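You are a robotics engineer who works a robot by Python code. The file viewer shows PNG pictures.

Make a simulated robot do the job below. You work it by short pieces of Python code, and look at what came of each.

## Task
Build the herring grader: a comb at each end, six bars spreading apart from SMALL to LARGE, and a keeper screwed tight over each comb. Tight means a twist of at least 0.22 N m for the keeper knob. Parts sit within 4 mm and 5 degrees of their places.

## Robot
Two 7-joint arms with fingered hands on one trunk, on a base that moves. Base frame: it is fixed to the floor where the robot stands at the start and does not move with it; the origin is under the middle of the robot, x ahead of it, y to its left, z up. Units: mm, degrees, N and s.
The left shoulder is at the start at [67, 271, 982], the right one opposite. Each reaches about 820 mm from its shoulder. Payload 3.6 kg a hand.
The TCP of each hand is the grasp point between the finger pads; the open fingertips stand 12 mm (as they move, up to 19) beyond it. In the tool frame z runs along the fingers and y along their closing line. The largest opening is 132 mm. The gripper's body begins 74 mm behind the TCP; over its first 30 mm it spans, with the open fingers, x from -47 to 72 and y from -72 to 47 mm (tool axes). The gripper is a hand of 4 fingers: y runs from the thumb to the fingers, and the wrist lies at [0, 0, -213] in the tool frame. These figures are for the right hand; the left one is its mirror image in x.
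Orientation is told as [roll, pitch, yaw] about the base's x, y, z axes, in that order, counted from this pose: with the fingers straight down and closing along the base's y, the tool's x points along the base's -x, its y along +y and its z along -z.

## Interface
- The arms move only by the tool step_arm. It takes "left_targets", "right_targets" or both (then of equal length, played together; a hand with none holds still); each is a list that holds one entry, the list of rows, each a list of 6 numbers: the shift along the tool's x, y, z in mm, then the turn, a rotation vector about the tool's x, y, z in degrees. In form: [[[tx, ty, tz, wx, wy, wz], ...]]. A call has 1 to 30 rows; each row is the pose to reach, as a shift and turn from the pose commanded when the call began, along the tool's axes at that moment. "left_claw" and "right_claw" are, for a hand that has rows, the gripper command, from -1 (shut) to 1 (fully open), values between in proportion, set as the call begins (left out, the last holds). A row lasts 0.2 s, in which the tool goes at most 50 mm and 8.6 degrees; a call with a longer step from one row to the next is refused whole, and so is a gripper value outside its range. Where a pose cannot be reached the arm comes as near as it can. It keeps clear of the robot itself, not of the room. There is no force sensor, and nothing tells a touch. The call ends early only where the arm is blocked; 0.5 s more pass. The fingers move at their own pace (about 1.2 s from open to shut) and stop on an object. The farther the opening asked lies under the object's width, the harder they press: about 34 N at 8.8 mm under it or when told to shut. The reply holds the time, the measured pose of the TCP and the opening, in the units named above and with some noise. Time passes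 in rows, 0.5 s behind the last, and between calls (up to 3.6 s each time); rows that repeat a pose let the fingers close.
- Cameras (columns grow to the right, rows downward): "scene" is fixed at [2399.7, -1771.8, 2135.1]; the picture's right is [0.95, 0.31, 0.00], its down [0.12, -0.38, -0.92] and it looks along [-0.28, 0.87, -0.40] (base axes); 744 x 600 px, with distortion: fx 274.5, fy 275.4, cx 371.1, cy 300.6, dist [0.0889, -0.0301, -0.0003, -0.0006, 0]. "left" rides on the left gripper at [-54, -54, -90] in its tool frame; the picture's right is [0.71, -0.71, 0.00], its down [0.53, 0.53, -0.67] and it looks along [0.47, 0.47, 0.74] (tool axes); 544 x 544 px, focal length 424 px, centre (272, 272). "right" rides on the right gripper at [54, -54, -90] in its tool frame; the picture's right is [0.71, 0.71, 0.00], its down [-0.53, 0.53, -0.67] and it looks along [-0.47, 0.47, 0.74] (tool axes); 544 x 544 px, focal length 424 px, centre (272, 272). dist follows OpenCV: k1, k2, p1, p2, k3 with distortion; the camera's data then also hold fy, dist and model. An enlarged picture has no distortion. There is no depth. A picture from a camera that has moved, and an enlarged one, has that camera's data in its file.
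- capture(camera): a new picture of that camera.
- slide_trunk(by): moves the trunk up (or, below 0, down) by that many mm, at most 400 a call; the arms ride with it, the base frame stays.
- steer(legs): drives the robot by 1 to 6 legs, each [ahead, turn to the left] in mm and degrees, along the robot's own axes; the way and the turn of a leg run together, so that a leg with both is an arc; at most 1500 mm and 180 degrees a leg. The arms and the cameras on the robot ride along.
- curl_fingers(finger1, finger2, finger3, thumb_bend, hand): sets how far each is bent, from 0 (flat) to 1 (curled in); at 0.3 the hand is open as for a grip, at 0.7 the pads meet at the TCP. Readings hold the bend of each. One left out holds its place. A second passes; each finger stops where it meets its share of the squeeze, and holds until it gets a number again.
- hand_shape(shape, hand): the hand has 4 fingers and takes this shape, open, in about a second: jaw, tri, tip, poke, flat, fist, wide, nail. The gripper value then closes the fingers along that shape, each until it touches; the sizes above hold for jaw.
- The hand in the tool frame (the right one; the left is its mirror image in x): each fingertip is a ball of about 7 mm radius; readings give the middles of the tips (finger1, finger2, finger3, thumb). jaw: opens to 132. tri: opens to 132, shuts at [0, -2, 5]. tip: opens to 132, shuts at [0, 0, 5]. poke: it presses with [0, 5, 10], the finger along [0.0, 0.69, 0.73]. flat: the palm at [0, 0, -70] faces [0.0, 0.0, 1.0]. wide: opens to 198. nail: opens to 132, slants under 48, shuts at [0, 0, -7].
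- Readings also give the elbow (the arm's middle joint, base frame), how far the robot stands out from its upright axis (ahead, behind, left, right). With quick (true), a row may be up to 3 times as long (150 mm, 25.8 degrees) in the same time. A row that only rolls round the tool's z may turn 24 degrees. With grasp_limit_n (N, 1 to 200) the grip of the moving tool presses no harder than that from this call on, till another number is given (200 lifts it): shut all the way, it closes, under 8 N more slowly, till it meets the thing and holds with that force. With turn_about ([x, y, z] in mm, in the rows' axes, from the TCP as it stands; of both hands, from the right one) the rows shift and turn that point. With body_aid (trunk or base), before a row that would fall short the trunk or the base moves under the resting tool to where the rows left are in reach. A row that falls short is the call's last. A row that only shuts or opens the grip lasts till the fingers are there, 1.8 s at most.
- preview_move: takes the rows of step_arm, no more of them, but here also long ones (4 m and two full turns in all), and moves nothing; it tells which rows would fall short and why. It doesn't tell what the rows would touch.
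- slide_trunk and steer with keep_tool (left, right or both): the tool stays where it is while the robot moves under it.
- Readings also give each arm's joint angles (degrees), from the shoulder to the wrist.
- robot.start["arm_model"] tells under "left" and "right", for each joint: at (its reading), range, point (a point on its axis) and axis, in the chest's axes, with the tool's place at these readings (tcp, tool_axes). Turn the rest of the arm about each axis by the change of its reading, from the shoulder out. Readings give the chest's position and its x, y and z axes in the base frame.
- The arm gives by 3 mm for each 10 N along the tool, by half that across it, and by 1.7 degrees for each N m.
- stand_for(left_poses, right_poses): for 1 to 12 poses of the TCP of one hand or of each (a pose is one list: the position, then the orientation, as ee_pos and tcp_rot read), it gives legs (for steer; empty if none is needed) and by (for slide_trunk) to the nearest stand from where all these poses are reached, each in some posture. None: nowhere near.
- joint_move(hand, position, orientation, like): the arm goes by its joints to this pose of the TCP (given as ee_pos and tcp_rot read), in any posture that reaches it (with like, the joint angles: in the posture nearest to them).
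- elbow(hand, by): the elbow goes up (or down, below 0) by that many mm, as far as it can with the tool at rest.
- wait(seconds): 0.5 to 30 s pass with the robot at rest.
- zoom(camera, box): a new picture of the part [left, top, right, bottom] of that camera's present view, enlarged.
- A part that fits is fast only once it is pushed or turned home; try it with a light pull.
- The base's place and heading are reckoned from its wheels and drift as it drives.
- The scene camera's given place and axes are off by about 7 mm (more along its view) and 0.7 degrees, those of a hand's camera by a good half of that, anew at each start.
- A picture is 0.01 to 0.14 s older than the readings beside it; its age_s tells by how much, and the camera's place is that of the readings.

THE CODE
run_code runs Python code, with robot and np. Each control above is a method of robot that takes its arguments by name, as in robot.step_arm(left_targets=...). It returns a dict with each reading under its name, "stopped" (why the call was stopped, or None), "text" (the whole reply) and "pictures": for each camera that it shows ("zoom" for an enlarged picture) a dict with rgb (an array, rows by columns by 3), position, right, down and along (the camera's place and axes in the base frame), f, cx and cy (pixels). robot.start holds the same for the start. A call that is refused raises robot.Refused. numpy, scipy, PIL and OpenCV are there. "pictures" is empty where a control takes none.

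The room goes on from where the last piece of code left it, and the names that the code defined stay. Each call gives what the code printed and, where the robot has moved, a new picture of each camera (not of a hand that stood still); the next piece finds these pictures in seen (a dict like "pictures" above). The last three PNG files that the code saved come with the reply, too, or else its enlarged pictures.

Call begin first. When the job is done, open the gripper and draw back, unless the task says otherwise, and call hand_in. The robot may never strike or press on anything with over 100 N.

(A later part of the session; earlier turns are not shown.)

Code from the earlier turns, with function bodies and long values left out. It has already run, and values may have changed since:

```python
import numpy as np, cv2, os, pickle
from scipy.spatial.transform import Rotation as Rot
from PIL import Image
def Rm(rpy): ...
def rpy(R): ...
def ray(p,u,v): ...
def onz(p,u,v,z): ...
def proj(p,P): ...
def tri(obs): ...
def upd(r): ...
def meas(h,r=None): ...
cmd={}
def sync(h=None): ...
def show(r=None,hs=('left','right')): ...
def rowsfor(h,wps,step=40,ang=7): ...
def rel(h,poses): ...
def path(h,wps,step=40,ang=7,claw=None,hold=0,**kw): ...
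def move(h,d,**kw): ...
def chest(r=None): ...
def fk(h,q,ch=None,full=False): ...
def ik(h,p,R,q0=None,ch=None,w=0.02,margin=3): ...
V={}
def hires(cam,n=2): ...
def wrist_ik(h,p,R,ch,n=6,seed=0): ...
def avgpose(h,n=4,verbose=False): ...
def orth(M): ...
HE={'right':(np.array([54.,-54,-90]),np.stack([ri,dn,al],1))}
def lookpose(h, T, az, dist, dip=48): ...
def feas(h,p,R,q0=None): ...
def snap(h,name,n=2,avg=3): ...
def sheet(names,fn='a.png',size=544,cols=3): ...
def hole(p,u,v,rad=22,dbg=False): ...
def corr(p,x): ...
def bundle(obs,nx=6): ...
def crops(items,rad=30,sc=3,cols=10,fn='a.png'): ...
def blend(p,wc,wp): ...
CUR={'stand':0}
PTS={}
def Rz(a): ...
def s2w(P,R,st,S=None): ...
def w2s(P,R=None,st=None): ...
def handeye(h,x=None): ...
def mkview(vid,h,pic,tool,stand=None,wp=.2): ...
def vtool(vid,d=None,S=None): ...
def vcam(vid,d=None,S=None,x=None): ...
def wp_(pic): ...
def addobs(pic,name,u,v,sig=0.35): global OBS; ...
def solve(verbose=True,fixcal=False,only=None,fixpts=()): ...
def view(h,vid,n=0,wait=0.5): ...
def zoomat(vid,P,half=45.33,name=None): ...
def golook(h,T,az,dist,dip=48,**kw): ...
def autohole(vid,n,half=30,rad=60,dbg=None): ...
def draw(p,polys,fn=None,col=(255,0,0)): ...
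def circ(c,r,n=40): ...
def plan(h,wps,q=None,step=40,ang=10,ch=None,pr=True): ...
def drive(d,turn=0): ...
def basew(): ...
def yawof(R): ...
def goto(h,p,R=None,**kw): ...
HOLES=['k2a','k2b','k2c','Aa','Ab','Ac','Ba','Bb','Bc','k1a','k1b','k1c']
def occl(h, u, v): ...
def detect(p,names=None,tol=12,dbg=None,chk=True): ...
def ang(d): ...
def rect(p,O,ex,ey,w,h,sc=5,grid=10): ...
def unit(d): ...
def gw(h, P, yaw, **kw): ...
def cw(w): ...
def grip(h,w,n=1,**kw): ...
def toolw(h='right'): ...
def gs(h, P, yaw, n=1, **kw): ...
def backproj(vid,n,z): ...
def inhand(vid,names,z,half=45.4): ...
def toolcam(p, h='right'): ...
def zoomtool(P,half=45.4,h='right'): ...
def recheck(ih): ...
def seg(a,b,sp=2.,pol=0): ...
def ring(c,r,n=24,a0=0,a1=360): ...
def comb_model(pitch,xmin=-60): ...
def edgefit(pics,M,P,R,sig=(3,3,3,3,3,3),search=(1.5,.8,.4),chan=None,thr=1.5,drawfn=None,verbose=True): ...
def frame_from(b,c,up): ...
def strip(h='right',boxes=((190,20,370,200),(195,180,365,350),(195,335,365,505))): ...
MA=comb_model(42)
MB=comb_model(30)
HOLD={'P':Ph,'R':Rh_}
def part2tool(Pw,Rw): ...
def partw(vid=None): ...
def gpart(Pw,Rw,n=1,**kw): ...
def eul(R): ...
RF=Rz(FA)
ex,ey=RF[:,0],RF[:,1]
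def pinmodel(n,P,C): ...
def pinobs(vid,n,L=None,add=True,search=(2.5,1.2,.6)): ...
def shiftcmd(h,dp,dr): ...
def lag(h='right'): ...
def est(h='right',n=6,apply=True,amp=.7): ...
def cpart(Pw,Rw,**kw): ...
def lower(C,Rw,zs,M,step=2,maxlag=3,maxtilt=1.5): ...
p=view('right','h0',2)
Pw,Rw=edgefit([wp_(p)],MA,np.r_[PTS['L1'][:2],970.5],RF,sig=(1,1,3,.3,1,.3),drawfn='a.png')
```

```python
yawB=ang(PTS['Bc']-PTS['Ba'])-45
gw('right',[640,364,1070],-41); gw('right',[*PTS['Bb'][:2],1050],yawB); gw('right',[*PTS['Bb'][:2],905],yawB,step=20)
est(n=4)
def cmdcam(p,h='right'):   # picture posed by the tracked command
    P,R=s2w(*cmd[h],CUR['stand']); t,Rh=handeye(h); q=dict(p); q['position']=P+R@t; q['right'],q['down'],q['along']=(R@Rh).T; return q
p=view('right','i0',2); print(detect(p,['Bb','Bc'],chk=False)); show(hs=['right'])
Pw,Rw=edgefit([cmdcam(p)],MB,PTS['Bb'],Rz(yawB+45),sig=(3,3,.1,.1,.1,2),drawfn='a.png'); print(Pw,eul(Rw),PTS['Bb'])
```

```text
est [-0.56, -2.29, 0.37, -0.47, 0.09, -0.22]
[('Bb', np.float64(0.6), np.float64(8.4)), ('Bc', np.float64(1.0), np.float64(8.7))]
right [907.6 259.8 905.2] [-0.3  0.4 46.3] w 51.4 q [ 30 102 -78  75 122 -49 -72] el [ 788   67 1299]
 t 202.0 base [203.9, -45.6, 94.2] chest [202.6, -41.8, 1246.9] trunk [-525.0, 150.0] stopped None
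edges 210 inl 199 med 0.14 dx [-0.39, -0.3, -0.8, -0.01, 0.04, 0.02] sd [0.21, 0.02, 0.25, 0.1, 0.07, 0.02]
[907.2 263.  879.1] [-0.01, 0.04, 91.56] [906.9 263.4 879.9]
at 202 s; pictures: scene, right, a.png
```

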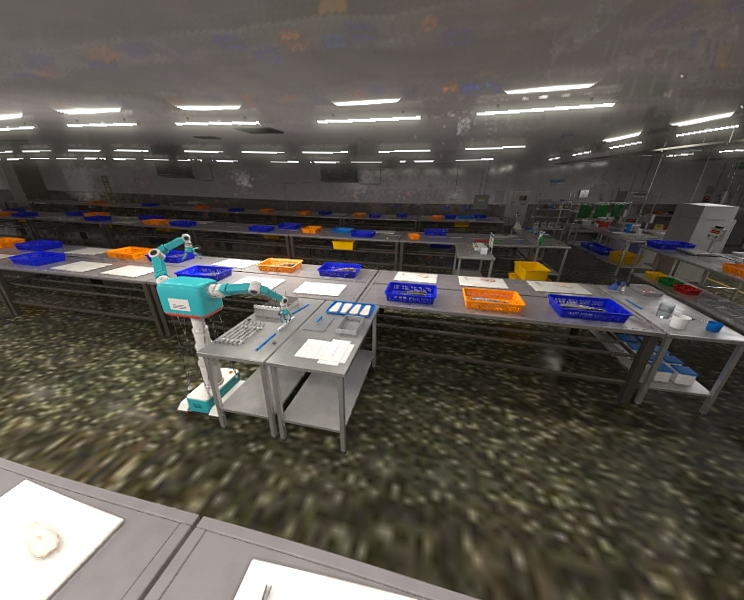

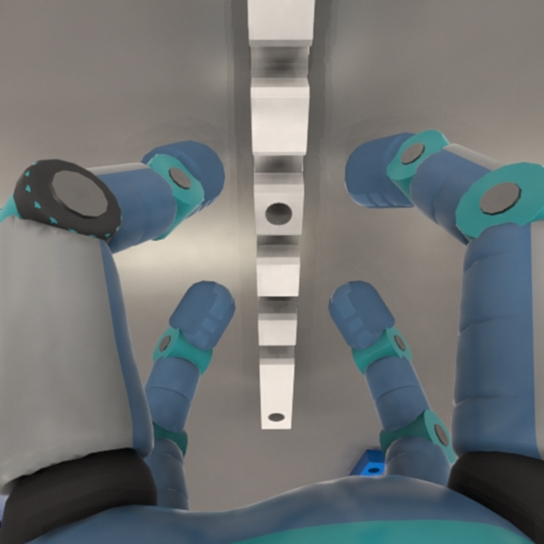

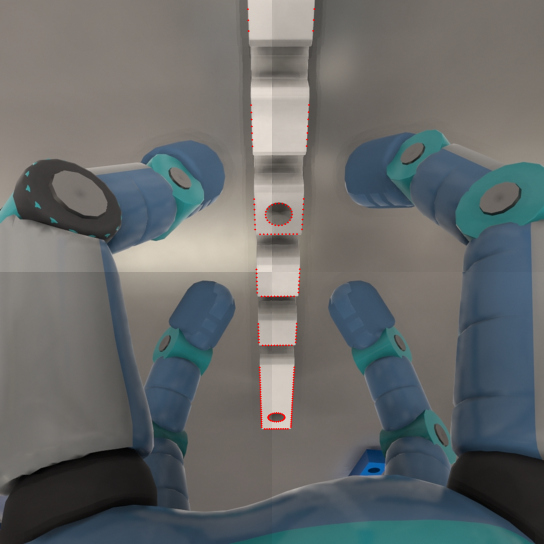

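```python
gw('right',[*Pw[:2],870.5],eul(Rw)[2]-45,step=8); print(lag().round(1))
grip('right',36,2); grip('right',0,3)
P,R=s2w(*cmd['right'],CUR['stand']); HOLD['P'],HOLD['R']=R.T@(Pw-P),R.T@Rw
HOLD['P'],HOLD['R']=edgefit(strip(),MB,HOLD['P'],HOLD['R'],search=(3,1.5,.6))
move('right',[0,0,20],step=5); move('right',[0,0,60],step=15)
HOLD['P'],HOLD['R']=edgefit(strip(),MB,HOLD['P'],HOLD['R'],search=(3,1.5,.6),drawfn='a.png'); print(HOLD['P'],eul(partw()[1]))
for n in ('Ba','Bb','Bc'): HOLES.remove(n)
```

```text
[-0.4  2.2  0.4  0.2 -0.1 -0.2]
w 35.4 tips [[26.2, 0.1, 6.0], [-0.2, 25.4, 6.3], [-26.3, 0.1, 6.6], [-0.3, -26.3, 5.5]] bend [0.58, 0.58, 0.58, 0.59]
w 23.8 tips [[15.6, -0.1, 4.9], [-0.2, 18.0, 5.3], [-16.9, 0.2, 3.4], [0.3, -16.6, 3.6]] bend [0.65, 0.64, 0.64, 0.63]
edges 215 inl 198 med 0.18 dx [-0.59, -0.04, 0.95, -0.86, 0.19, 0.42] sd [0.11, 0.01, 0.11, 0.29, 0.03, 0.01]
edges 216 inl 200 med 0.17 dx [0.09, 0.16, 0.15, -0.5, 0.3, 0.1] sd [0.12, 0.01, 0.11, 0.29, 0.03, 0.01]
[ 0.4 -0.3 -9.7] [-1.43, 0.32, 91.9]
at 209 s; pictures: scene, right, a.png
```

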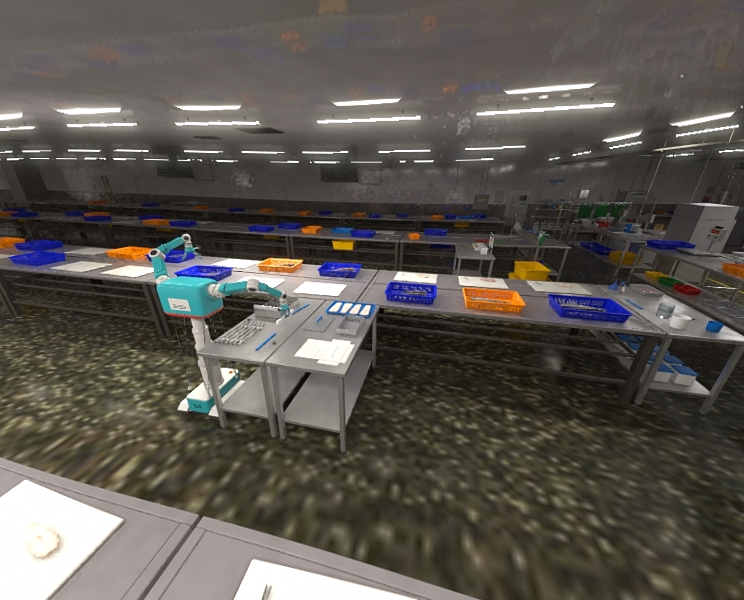

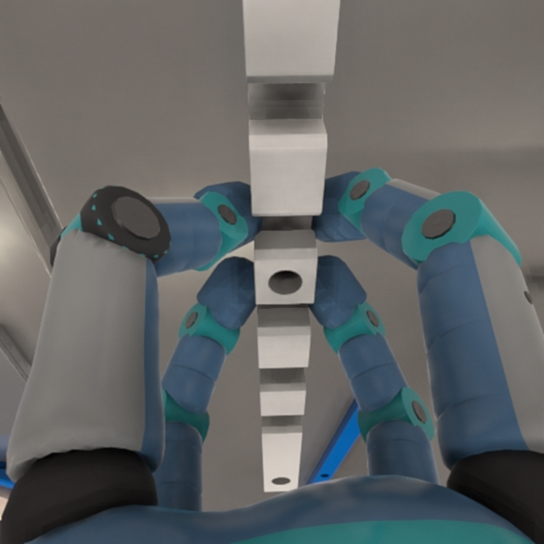

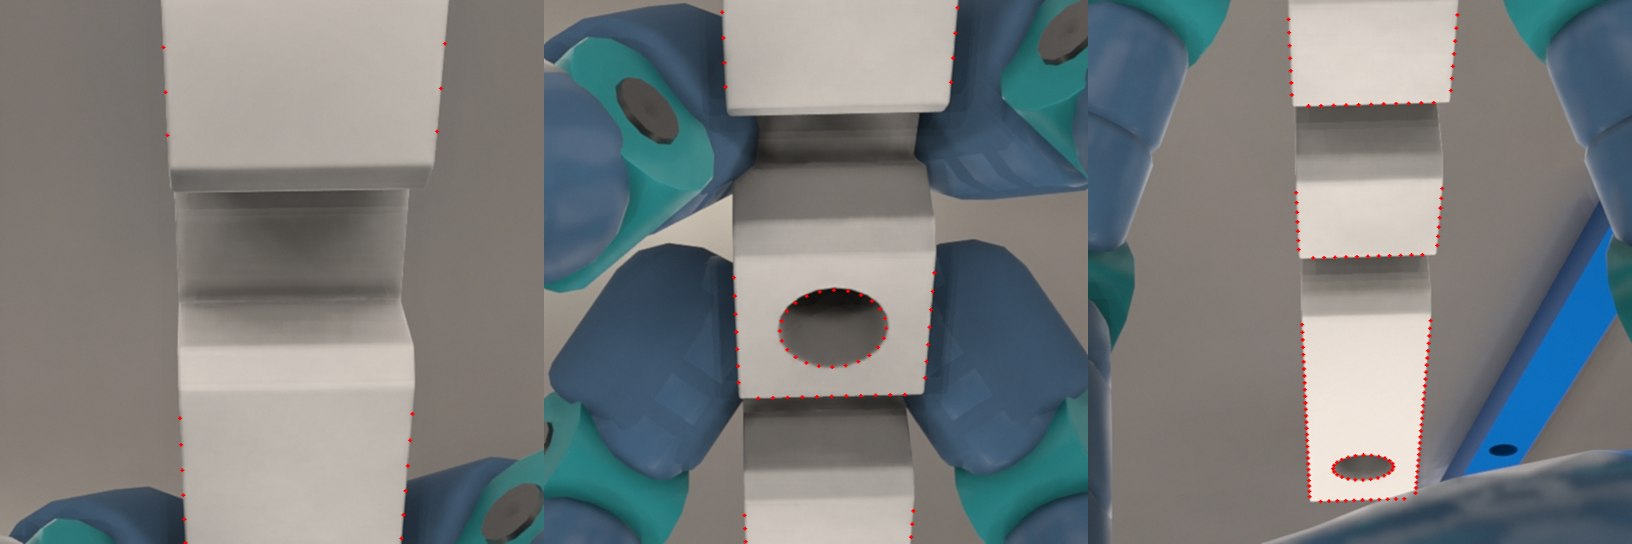

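```python
move('right',[0,0,130],step=25)
cpart([760,330,1085],Rz(45),ang=6); cpart([645,340,1085],RF,ang=6)
drive(380,-0.2); print(basew()); show(hs=['right'])
cpart(np.r_[PTS['S1'][:2],1065]+15*ex-28*ey,RF,step=15)
p=view('right','j0',2); print(detect(p,['k2a','k2b','k2c'],chk=False))
Image.fromarray(draw(p,[PTS[n] for n in ('S1','S2','k2a','k2b','k2c')])['rgb']).save('a.png')
```

```text
stand 2 [173.1, 327.8, 94.3] None
(array([172. , 329.9]), np.float64(94.29), np.float64(261.3))
right [ 620.2  706.5 1077.3] [  1.5   0.7 -41.9] w 23.6 q [ 47 105 -50 118 101 -78  75] el [ 747  445 1336]
 t 218.7 base [173.1, 327.8, 94.3] chest [172.4, 329.4, 1247.6] trunk [-525.0, 150.0] stopped None
[('k2a', np.float64(1.7), np.float64(7.6))]
at 220 s; pictures: scene, right, left, a.png
```

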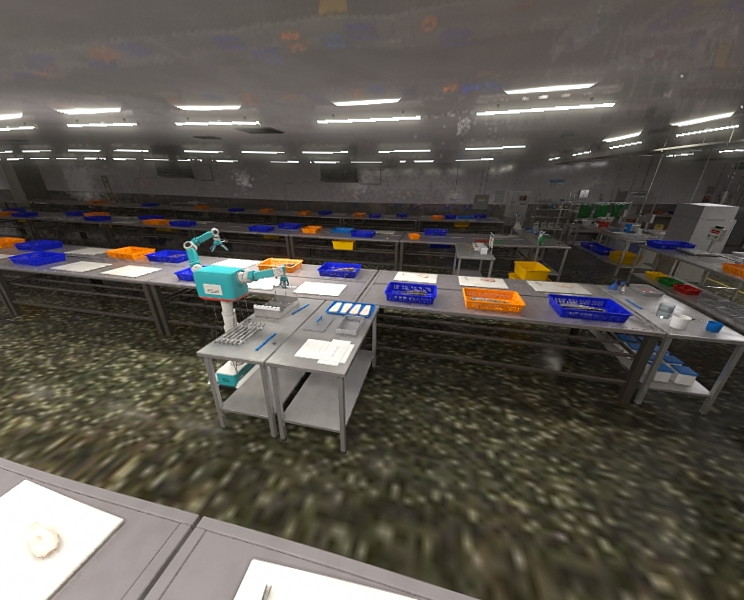

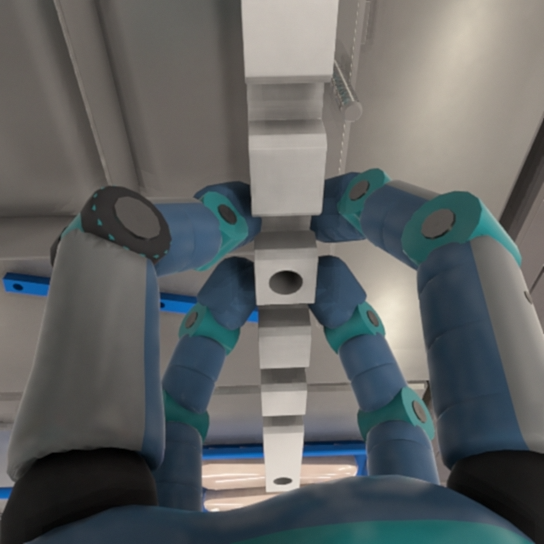

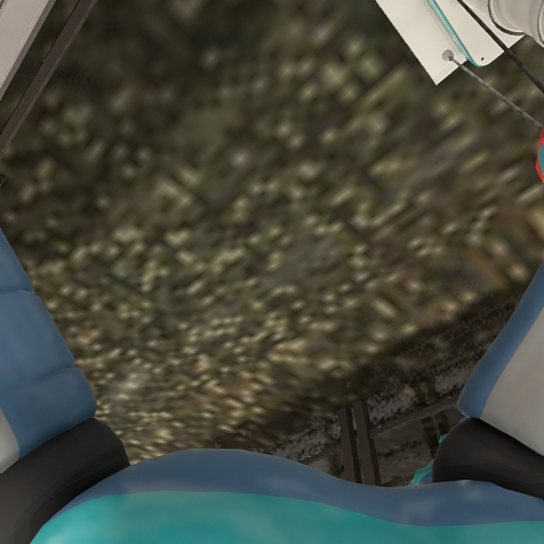

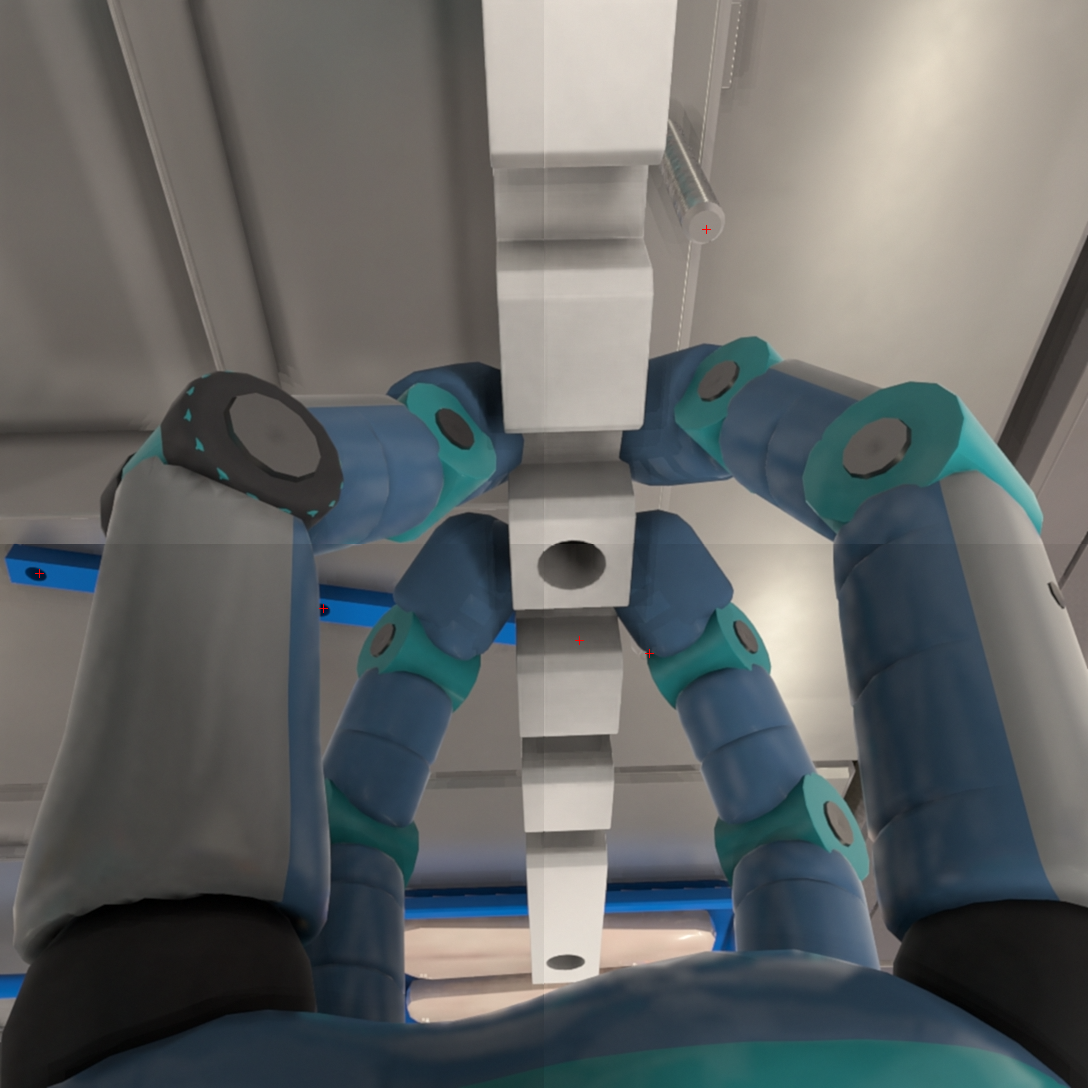

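```python
L=[]; pinobs('j0','S1',L)
for i,(a,b_,z) in enumerate([(15,-24,1043),(15,22,1040),(22,-22,1034),(22,20,1034)]):
    cpart(np.r_[PTS['S1'][:2],z]+a*ex+b_*ey,RF,step=20); vid='j%d'%(i+1); p=view('right',vid); print(lag().round(1))
    pinobs(vid,'S1',L); pinobs(vid,'S2',L)
    for n in ('k2b','k2c'):
        q=zoomat(vid,PTS[n]); print(detect(q,[n],chk=False,tol=4)) if q else None
sd=solve(); print({n:(PTS[n],sd[n]) for n in ['S0','S1','S2']},ang(PTS['S2']-PTS['S0']))
HOLD['P'],HOLD['R']=edgefit(strip(),MB,HOLD['P'],HOLD['R'])
sheet(L,cols=5,size=340)
```

```text
j0 S1 off [-0.28, -0.33, 0.0]
[-1.3 -1.2  0.4  0.1 -0.   0.1]
j1 S1 off [-1.67, -0.33, 0.0]
j1 S2 off [-1.48, -0.59, 0.0]
[]
[]
[-0.8 -2.1 -0.7  0.1 -0.   0.1]
j2 S1 off [-0.59, -0.44, 0.0]
j2 S2 off [0.04, -0.65, 0.0]
[]
[]
[ 0.3 -0.8 -1.3  0.1  0.   0.1]
j3 S1 off [-0.77, 0.52, 0.0]
j3 S2 off [-0.46, 0.32, 0.0]
[]
[]
[-0.4 -0.3 -1.   0.1 -0.   0. ]
j4 S1 off [-0.62, 0.43, 0.0]
j4 S2 off [0.53, 0.06, 0.0]
[]
[]
obs rms/sig 0.27 pose rms [0.35, 0.33, 0.33, 0.03, 0.04, 0.04]
right [-4.06, 0.32, -1.7, 0.31, 0.36, 0.09] sd [0.31, 0.59, 0.8, 0.04, 0.06, 0.07]
stand 1 [-1.19, 2.02, 0.0] sd [0.81, 0.88, 0.07]
stand 2 [0.12, 1.69, 0.06] sd [0.93, 1.21, 0.11]
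{'S0': (array([474. , 734.1, 986.3]), array([0.6, 0.7, 1.2])), 'S1': (array([601.1, 743.3, 992. ]), array([0.4, 0.5, 1. ])), 'S2': (array([728.3, 752.1, 986.1]), array([0.5, 0.5, 1. ]))} 4.069676807722855
edges 214 inl 194 med 0.21 dx [0.19, 0.13, -0.29, -0.38, -0.18, 0.41] sd [0.11, 0.01, 0.11, 0.29, 0.03, 0.01]
at 226 s; pictures: scene, right, a.png
```

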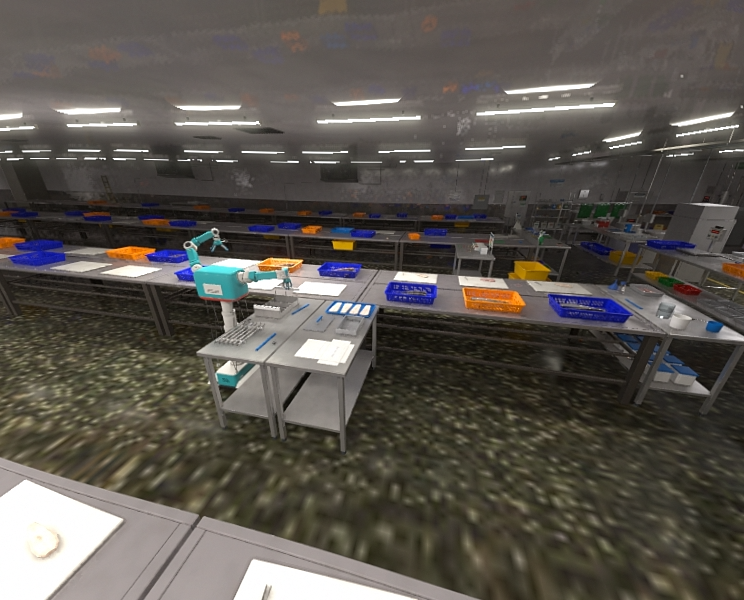

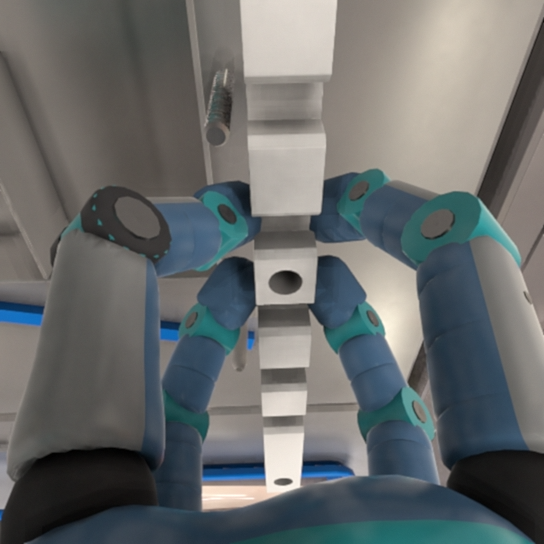

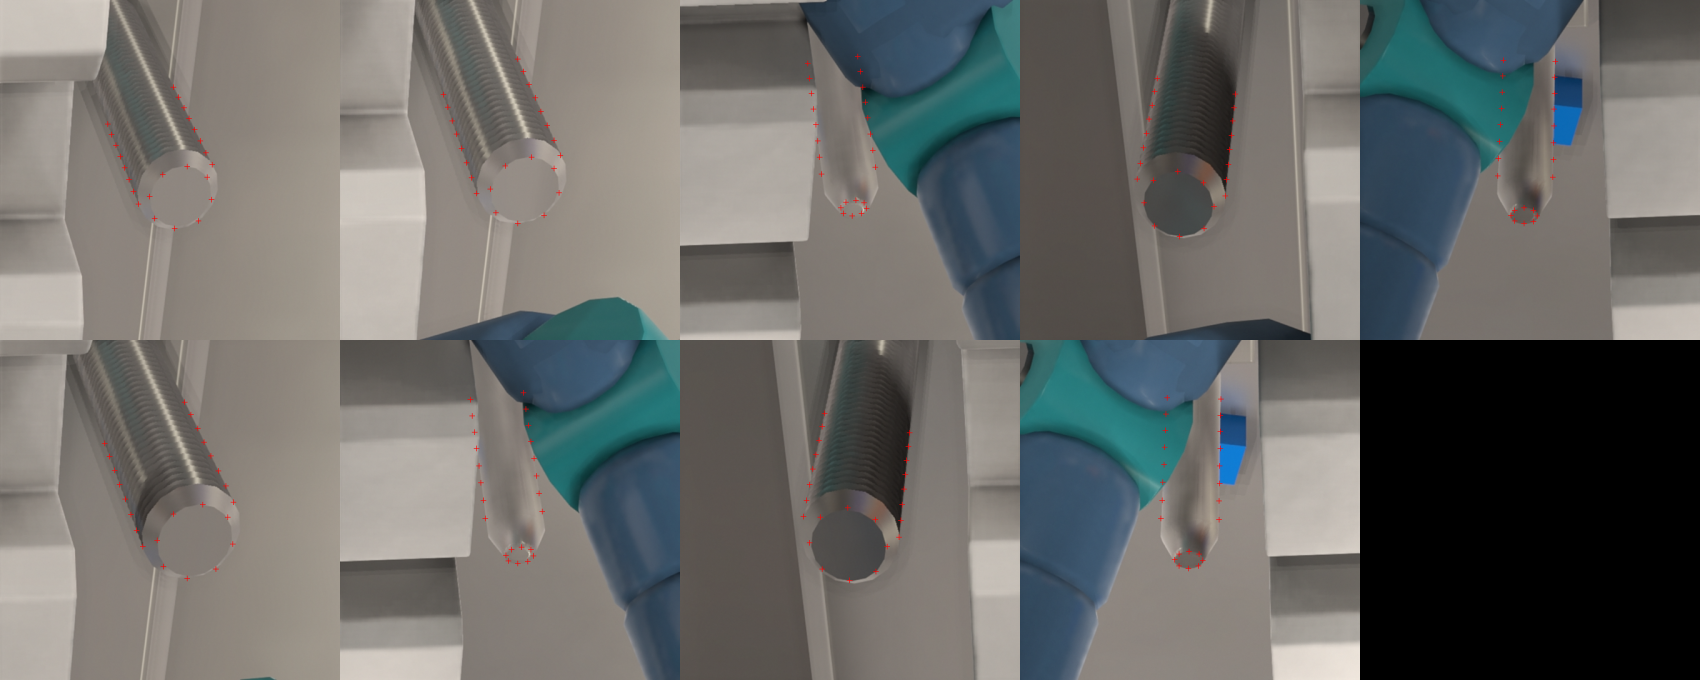

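```python
cpart(np.r_[PTS['S1'][:2],1028],RF,step=10); est(n=6)
HOLD['P'],HOLD['R']=edgefit(strip(),MB,HOLD['P'],HOLD['R'])
cpart(np.r_[PTS['S1'][:2],1025],RF,step=3); print(lag().round(1))
print(lower(PTS['S1'],RF,(1018,1012,1004,990,975),MB,maxlag=3.5))
```

```text
est [0.01, -0.42, -1.29, 0.16, -0.13, 0.07]
edges 215 inl 196 med 0.22 dx [-0.13, -0.09, -0.05, 0.4, -0.24, -0.02] sd [0.11, 0.01, 0.11, 0.29, 0.03, 0.01]
[-0.8  0.6 -1.7 -0.3  0.  -0.1]
1018 lag [-2.1, 0.4, -0.1, -0.1, -0.0, 0.2] in hand [-0.1, -0.0, 0.1, -0.1, -0.1, 0.0]
1012 lag [-0.5, 0.2, 0.3, -0.1, 0.1, 0.2] in hand [-0.1, -0.0, 0.0, -0.2, -0.0, 0.0]
1004 lag [0.6, 0.5, -0.2, -0.1, 0.0, 0.2] in hand [-0.1, -0.0, 0.0, -0.2, -0.1, 0.0]
990 lag [1.1, 0.5, 0.2, -0.1, 0.0, 0.2] in hand [-0.0, 0.0, 0.0, -0.2, -0.1, -0.0]
975 lag [-0.8, -0.3, 0.8, -0.1, 0.0, 0.2] in hand [-0.1, 0.0, 0.0, -0.2, -0.1, -0.0]
True
at 240 s; pictures: scene, right, a.png
```

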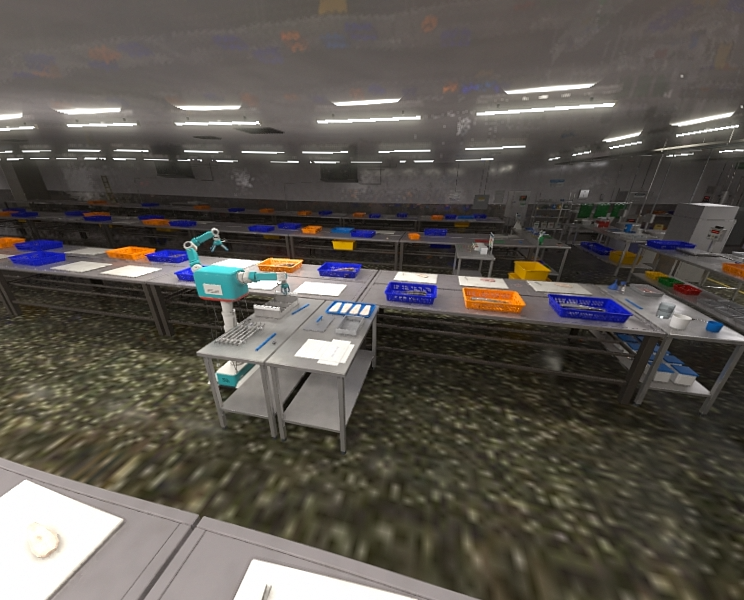

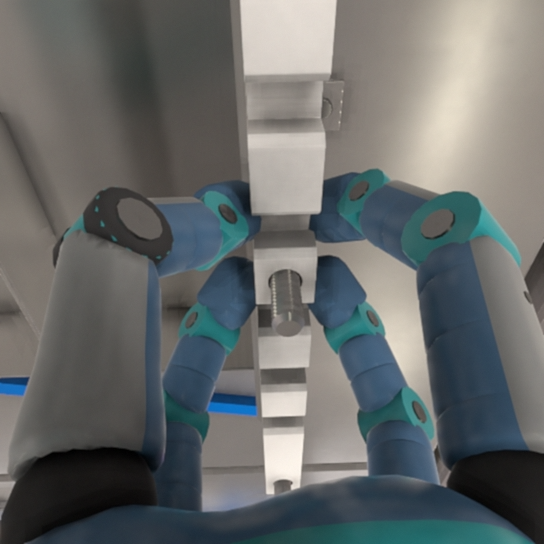

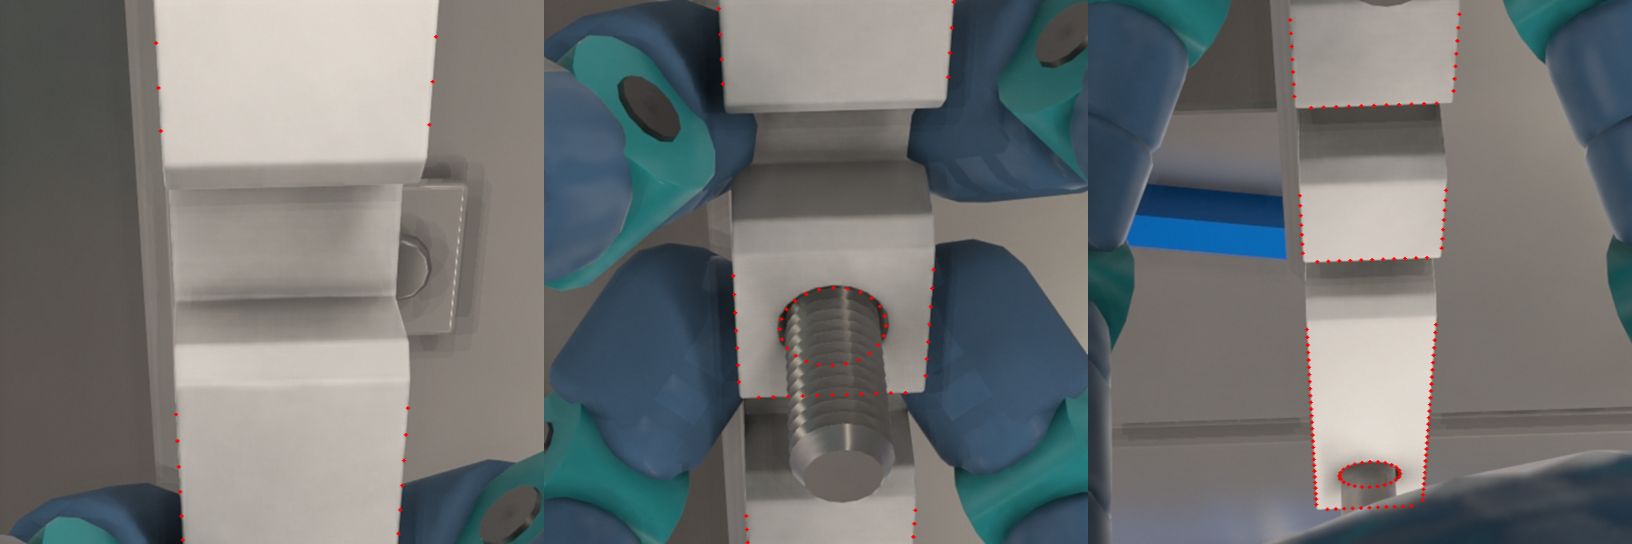

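```python
lower(PTS['S1'],RF,(970,967),MB,step=1.5)
cpart(np.r_[PTS['S1'][:2],970],RF,step=2)
grip('right',50,3); move('right',[0,0,70],step=12)
p=view('right','h1',2); Pw,Rw=edgefit([wp_(p)],MB,np.r_[PTS['S1'][:2],970.5],RF,sig=(1,1,3,.3,1,.3)); print(Pw,eul(Rw)); show(hs=['right'])
move('right',[0,-40,70]); upd(robot.hand_shape(shape='wide',hand='right'))
golook('right',(610,700,960),94,360,55)
p=view('right','h2',2); Image.fromarray(p['rgb']).save('a.png')
```

```text
970 lag [-0.2, -0.4, -0.5, -0.1, 0.1, 0.2] in hand [-0.1, 0.0, 0.1, -0.3, -0.1, -0.0]
967 lag [0.3, -0.6, 2.7, 0.1, 0.0, -0.0] in hand [-0.2, -0.0, 0.1, -0.2, -0.1, -0.0]
w 51.4 tips [[32.3, 0.1, 4.9], [0.0, 32.4, 5.4], [-31.4, 0.1, 5.3], [-0.5, -32.0, 4.5]] bend [0.55, 0.55, 0.55, 0.54]
edges 186 inl 179 med 0.29 dx [-0.83, 0.39, -0.69, -0.03, 0.12, -0.3] sd [0.25, 0.03, 0.45, 0.29, 0.14, 0.02]
[600.2 743.6 969.8] [-0.03, 0.12, 3.8]
right [ 601.7  741.1 1030.5] [  1.    0.8 -41.8] w 51.4 q [ 45  93 -50 112  93 -79  78] el [ 743  489 1296]
 t 246.6 base [173.1, 327.7, 94.3] chest [173.1, 330.5, 1253.1] trunk [-530.0, 145.0] stopped None
at 252 s; pictures: scene, right, a.png
```

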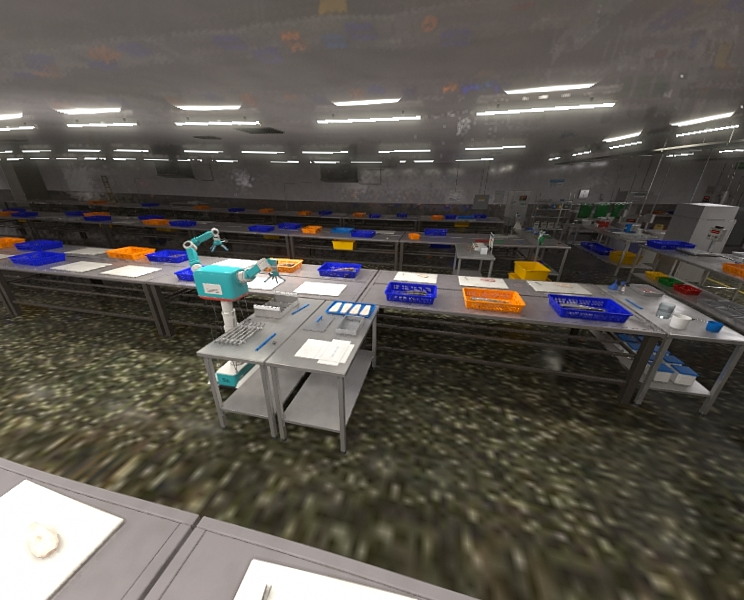

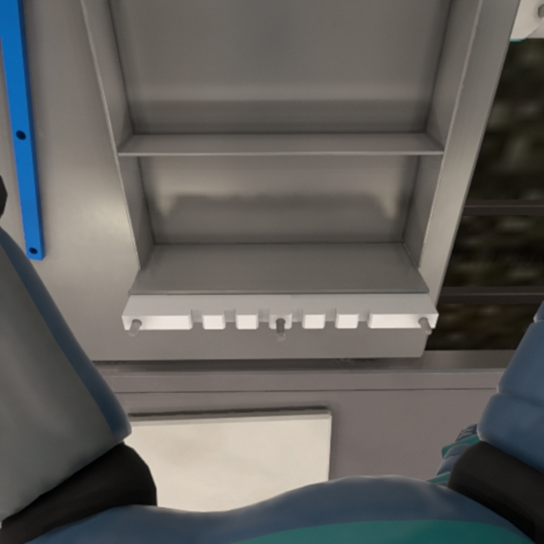

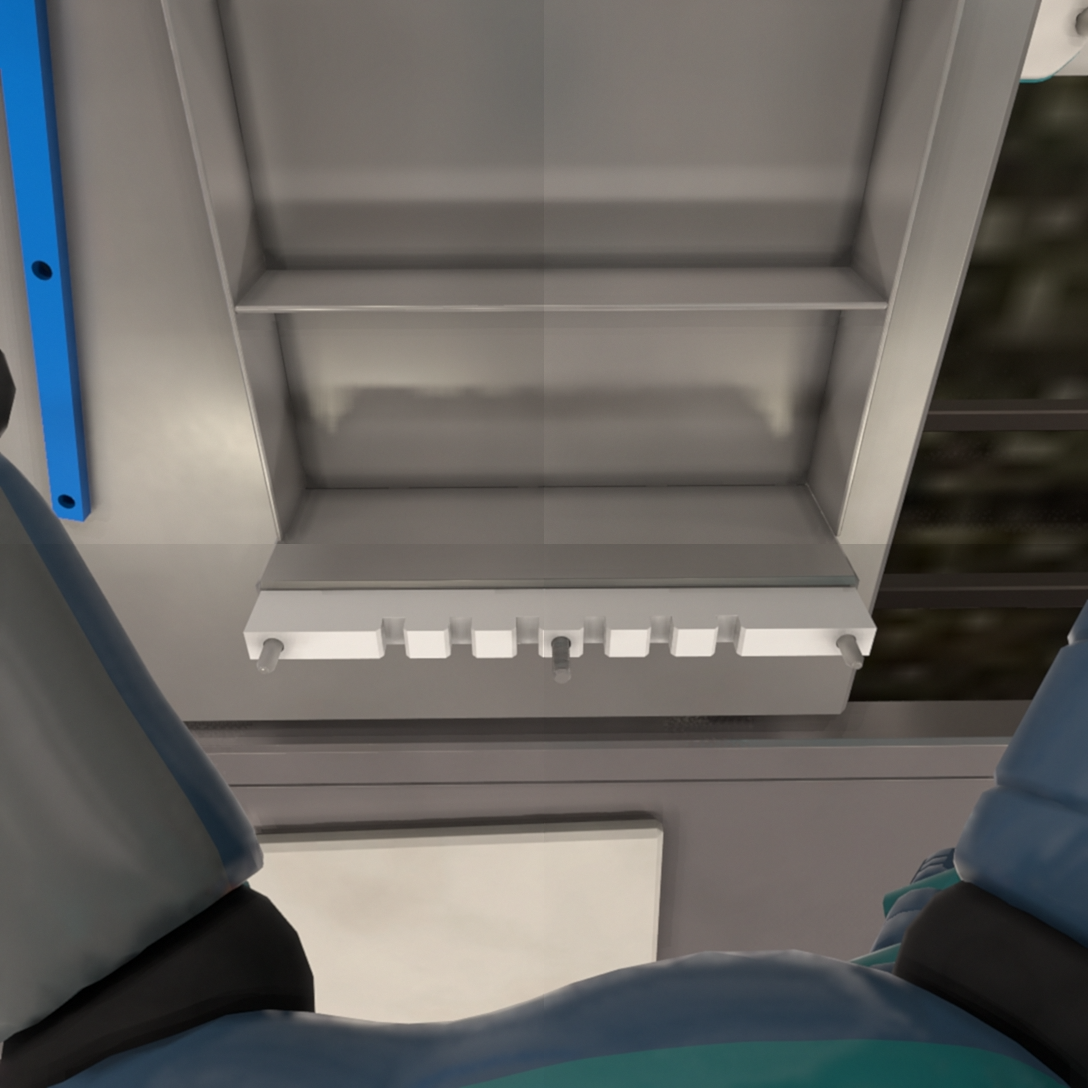

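```python
print(detect(p,['k2b','k2c'],chk=False))
gw('right',[640,690,1140],0)
drive(-660,-0.2); print(basew()); show(hs=['right'])
golook('right',(640,30,870),20,430,62)
p=view('right','m0',2); print(detect(p)); Image.fromarray(p['rgb']).save('a.png'); show(hs=['right'])
```

```text
[('k2b', np.float64(0.8), np.float64(8.0)), ('k2c', np.float64(1.0), np.float64(7.3))]
stand 3 [218.8, -333.9, 94.2] None
(array([ 219.6, -332.2]), np.float64(94.26), np.float64(260.0))
right [ 687.2   27.  1140.1] [-0.2  0.2  0.1] w 196.2 q [ 48 112 -45 116 110 -85  26] el [ 789 -244 1373]
 t 257.7 base [218.8, -333.9, 94.2] chest [221.1, -330.4, 1252.5] trunk [-530.0, 145.0] stopped None
[]
right [ 497.9  -23.2 1142. ] [-10.    9.6 -25.9] w 196.1 q [ 56  95 -38 135 118 -84  86] el [ 787 -168 1324]
 t 259.6 base [218.8, -333.4, 94.2] chest [220.9, -328.8, 1252.7] trunk [-530.0, 145.0] stopped None
at 260 s; pictures: scene, right, left, a.png
```

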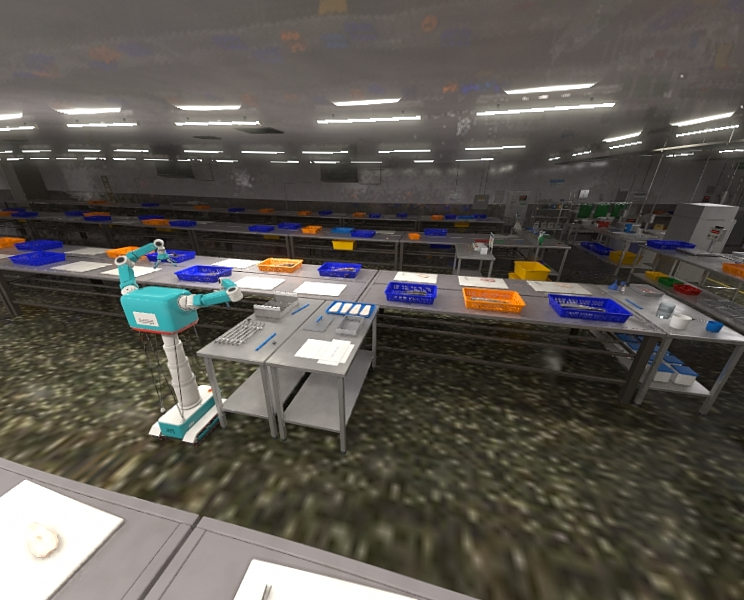

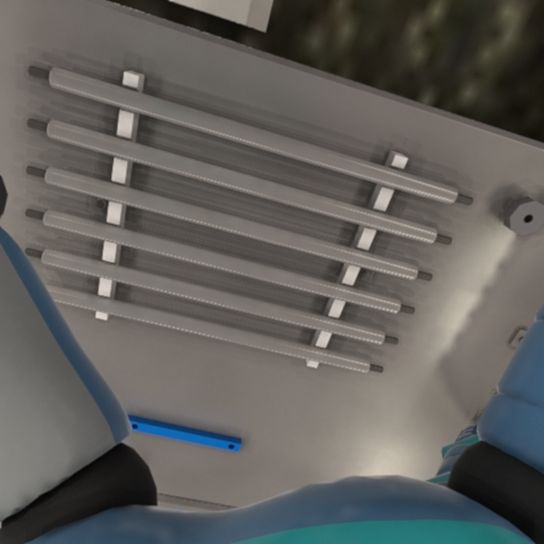

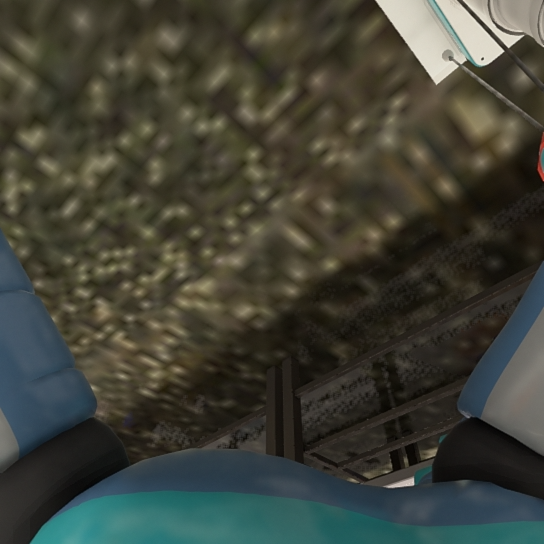

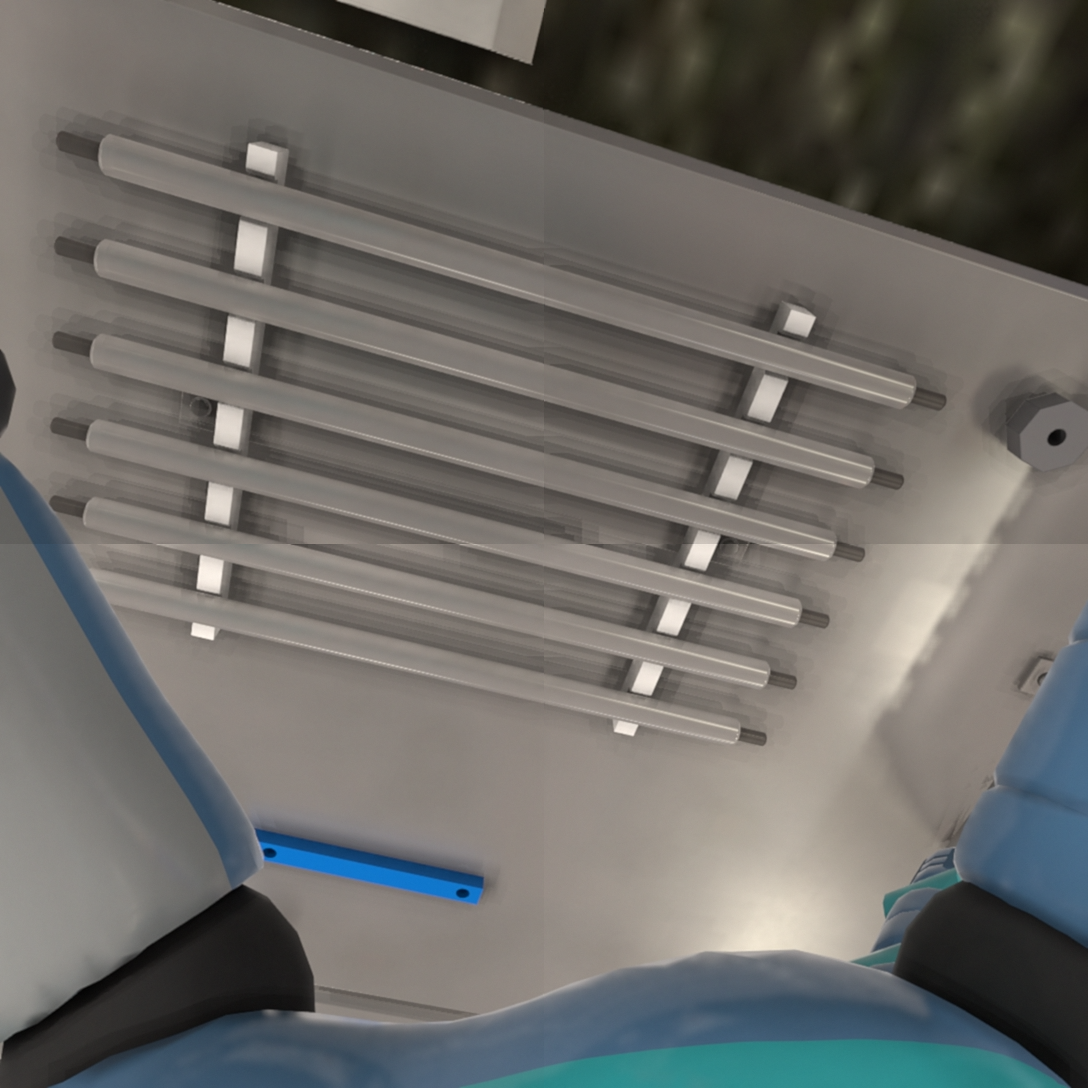

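```python
q=wp_(V['m0']); print(proj(q,PTS['k1c']),onz(q,463,893,860),onz(q,269,853,860),PTS['k1c'])
golook('right',(630,170,890),94,470,50)
p=view('right','m1',2); show(hs=['right'])
golook('right',(630,0,870),150,420,72)
p=view('right','m2',2); show(hs=['right'])
Image.fromarray(np.hstack([draw(V[v],[PTS[n] for n in ('L0','L1','L2','k1c')])['rgb'] for v in ('m1','m2')])).resize((1800,900),Image.LANCZOS).save('a.png')
```

```text
[474.8 896.4] [906.4  68.2 860. ] [913.3 -59.9 860. ] [907.2  76.6 859.6]
right [ 644.7  -58.8 1157.1] [-1.7  1.5 48.9] w 195.7 q [ 52 128 -47 134 120 -80 -19] el [ 765 -309 1414]
 t 262.8 base [218.8, -333.4, 94.2] chest [221.4, -329.6, 1252.2] trunk [-530.0, 145.0] stopped None
right [ 712.5  -48.8 1154.1] [-17.3  16.7 102.3] w 195.7 q [  49  114  -43  128  102 -104  -69] el [ 786 -253 1380]
 t 265.4 base [218.8, -333.4, 94.2] chest [221.4, -329.6, 1252.2] trunk [-530.0, 145.0] stopped None
at 265 s; pictures: scene, right, a.png
```

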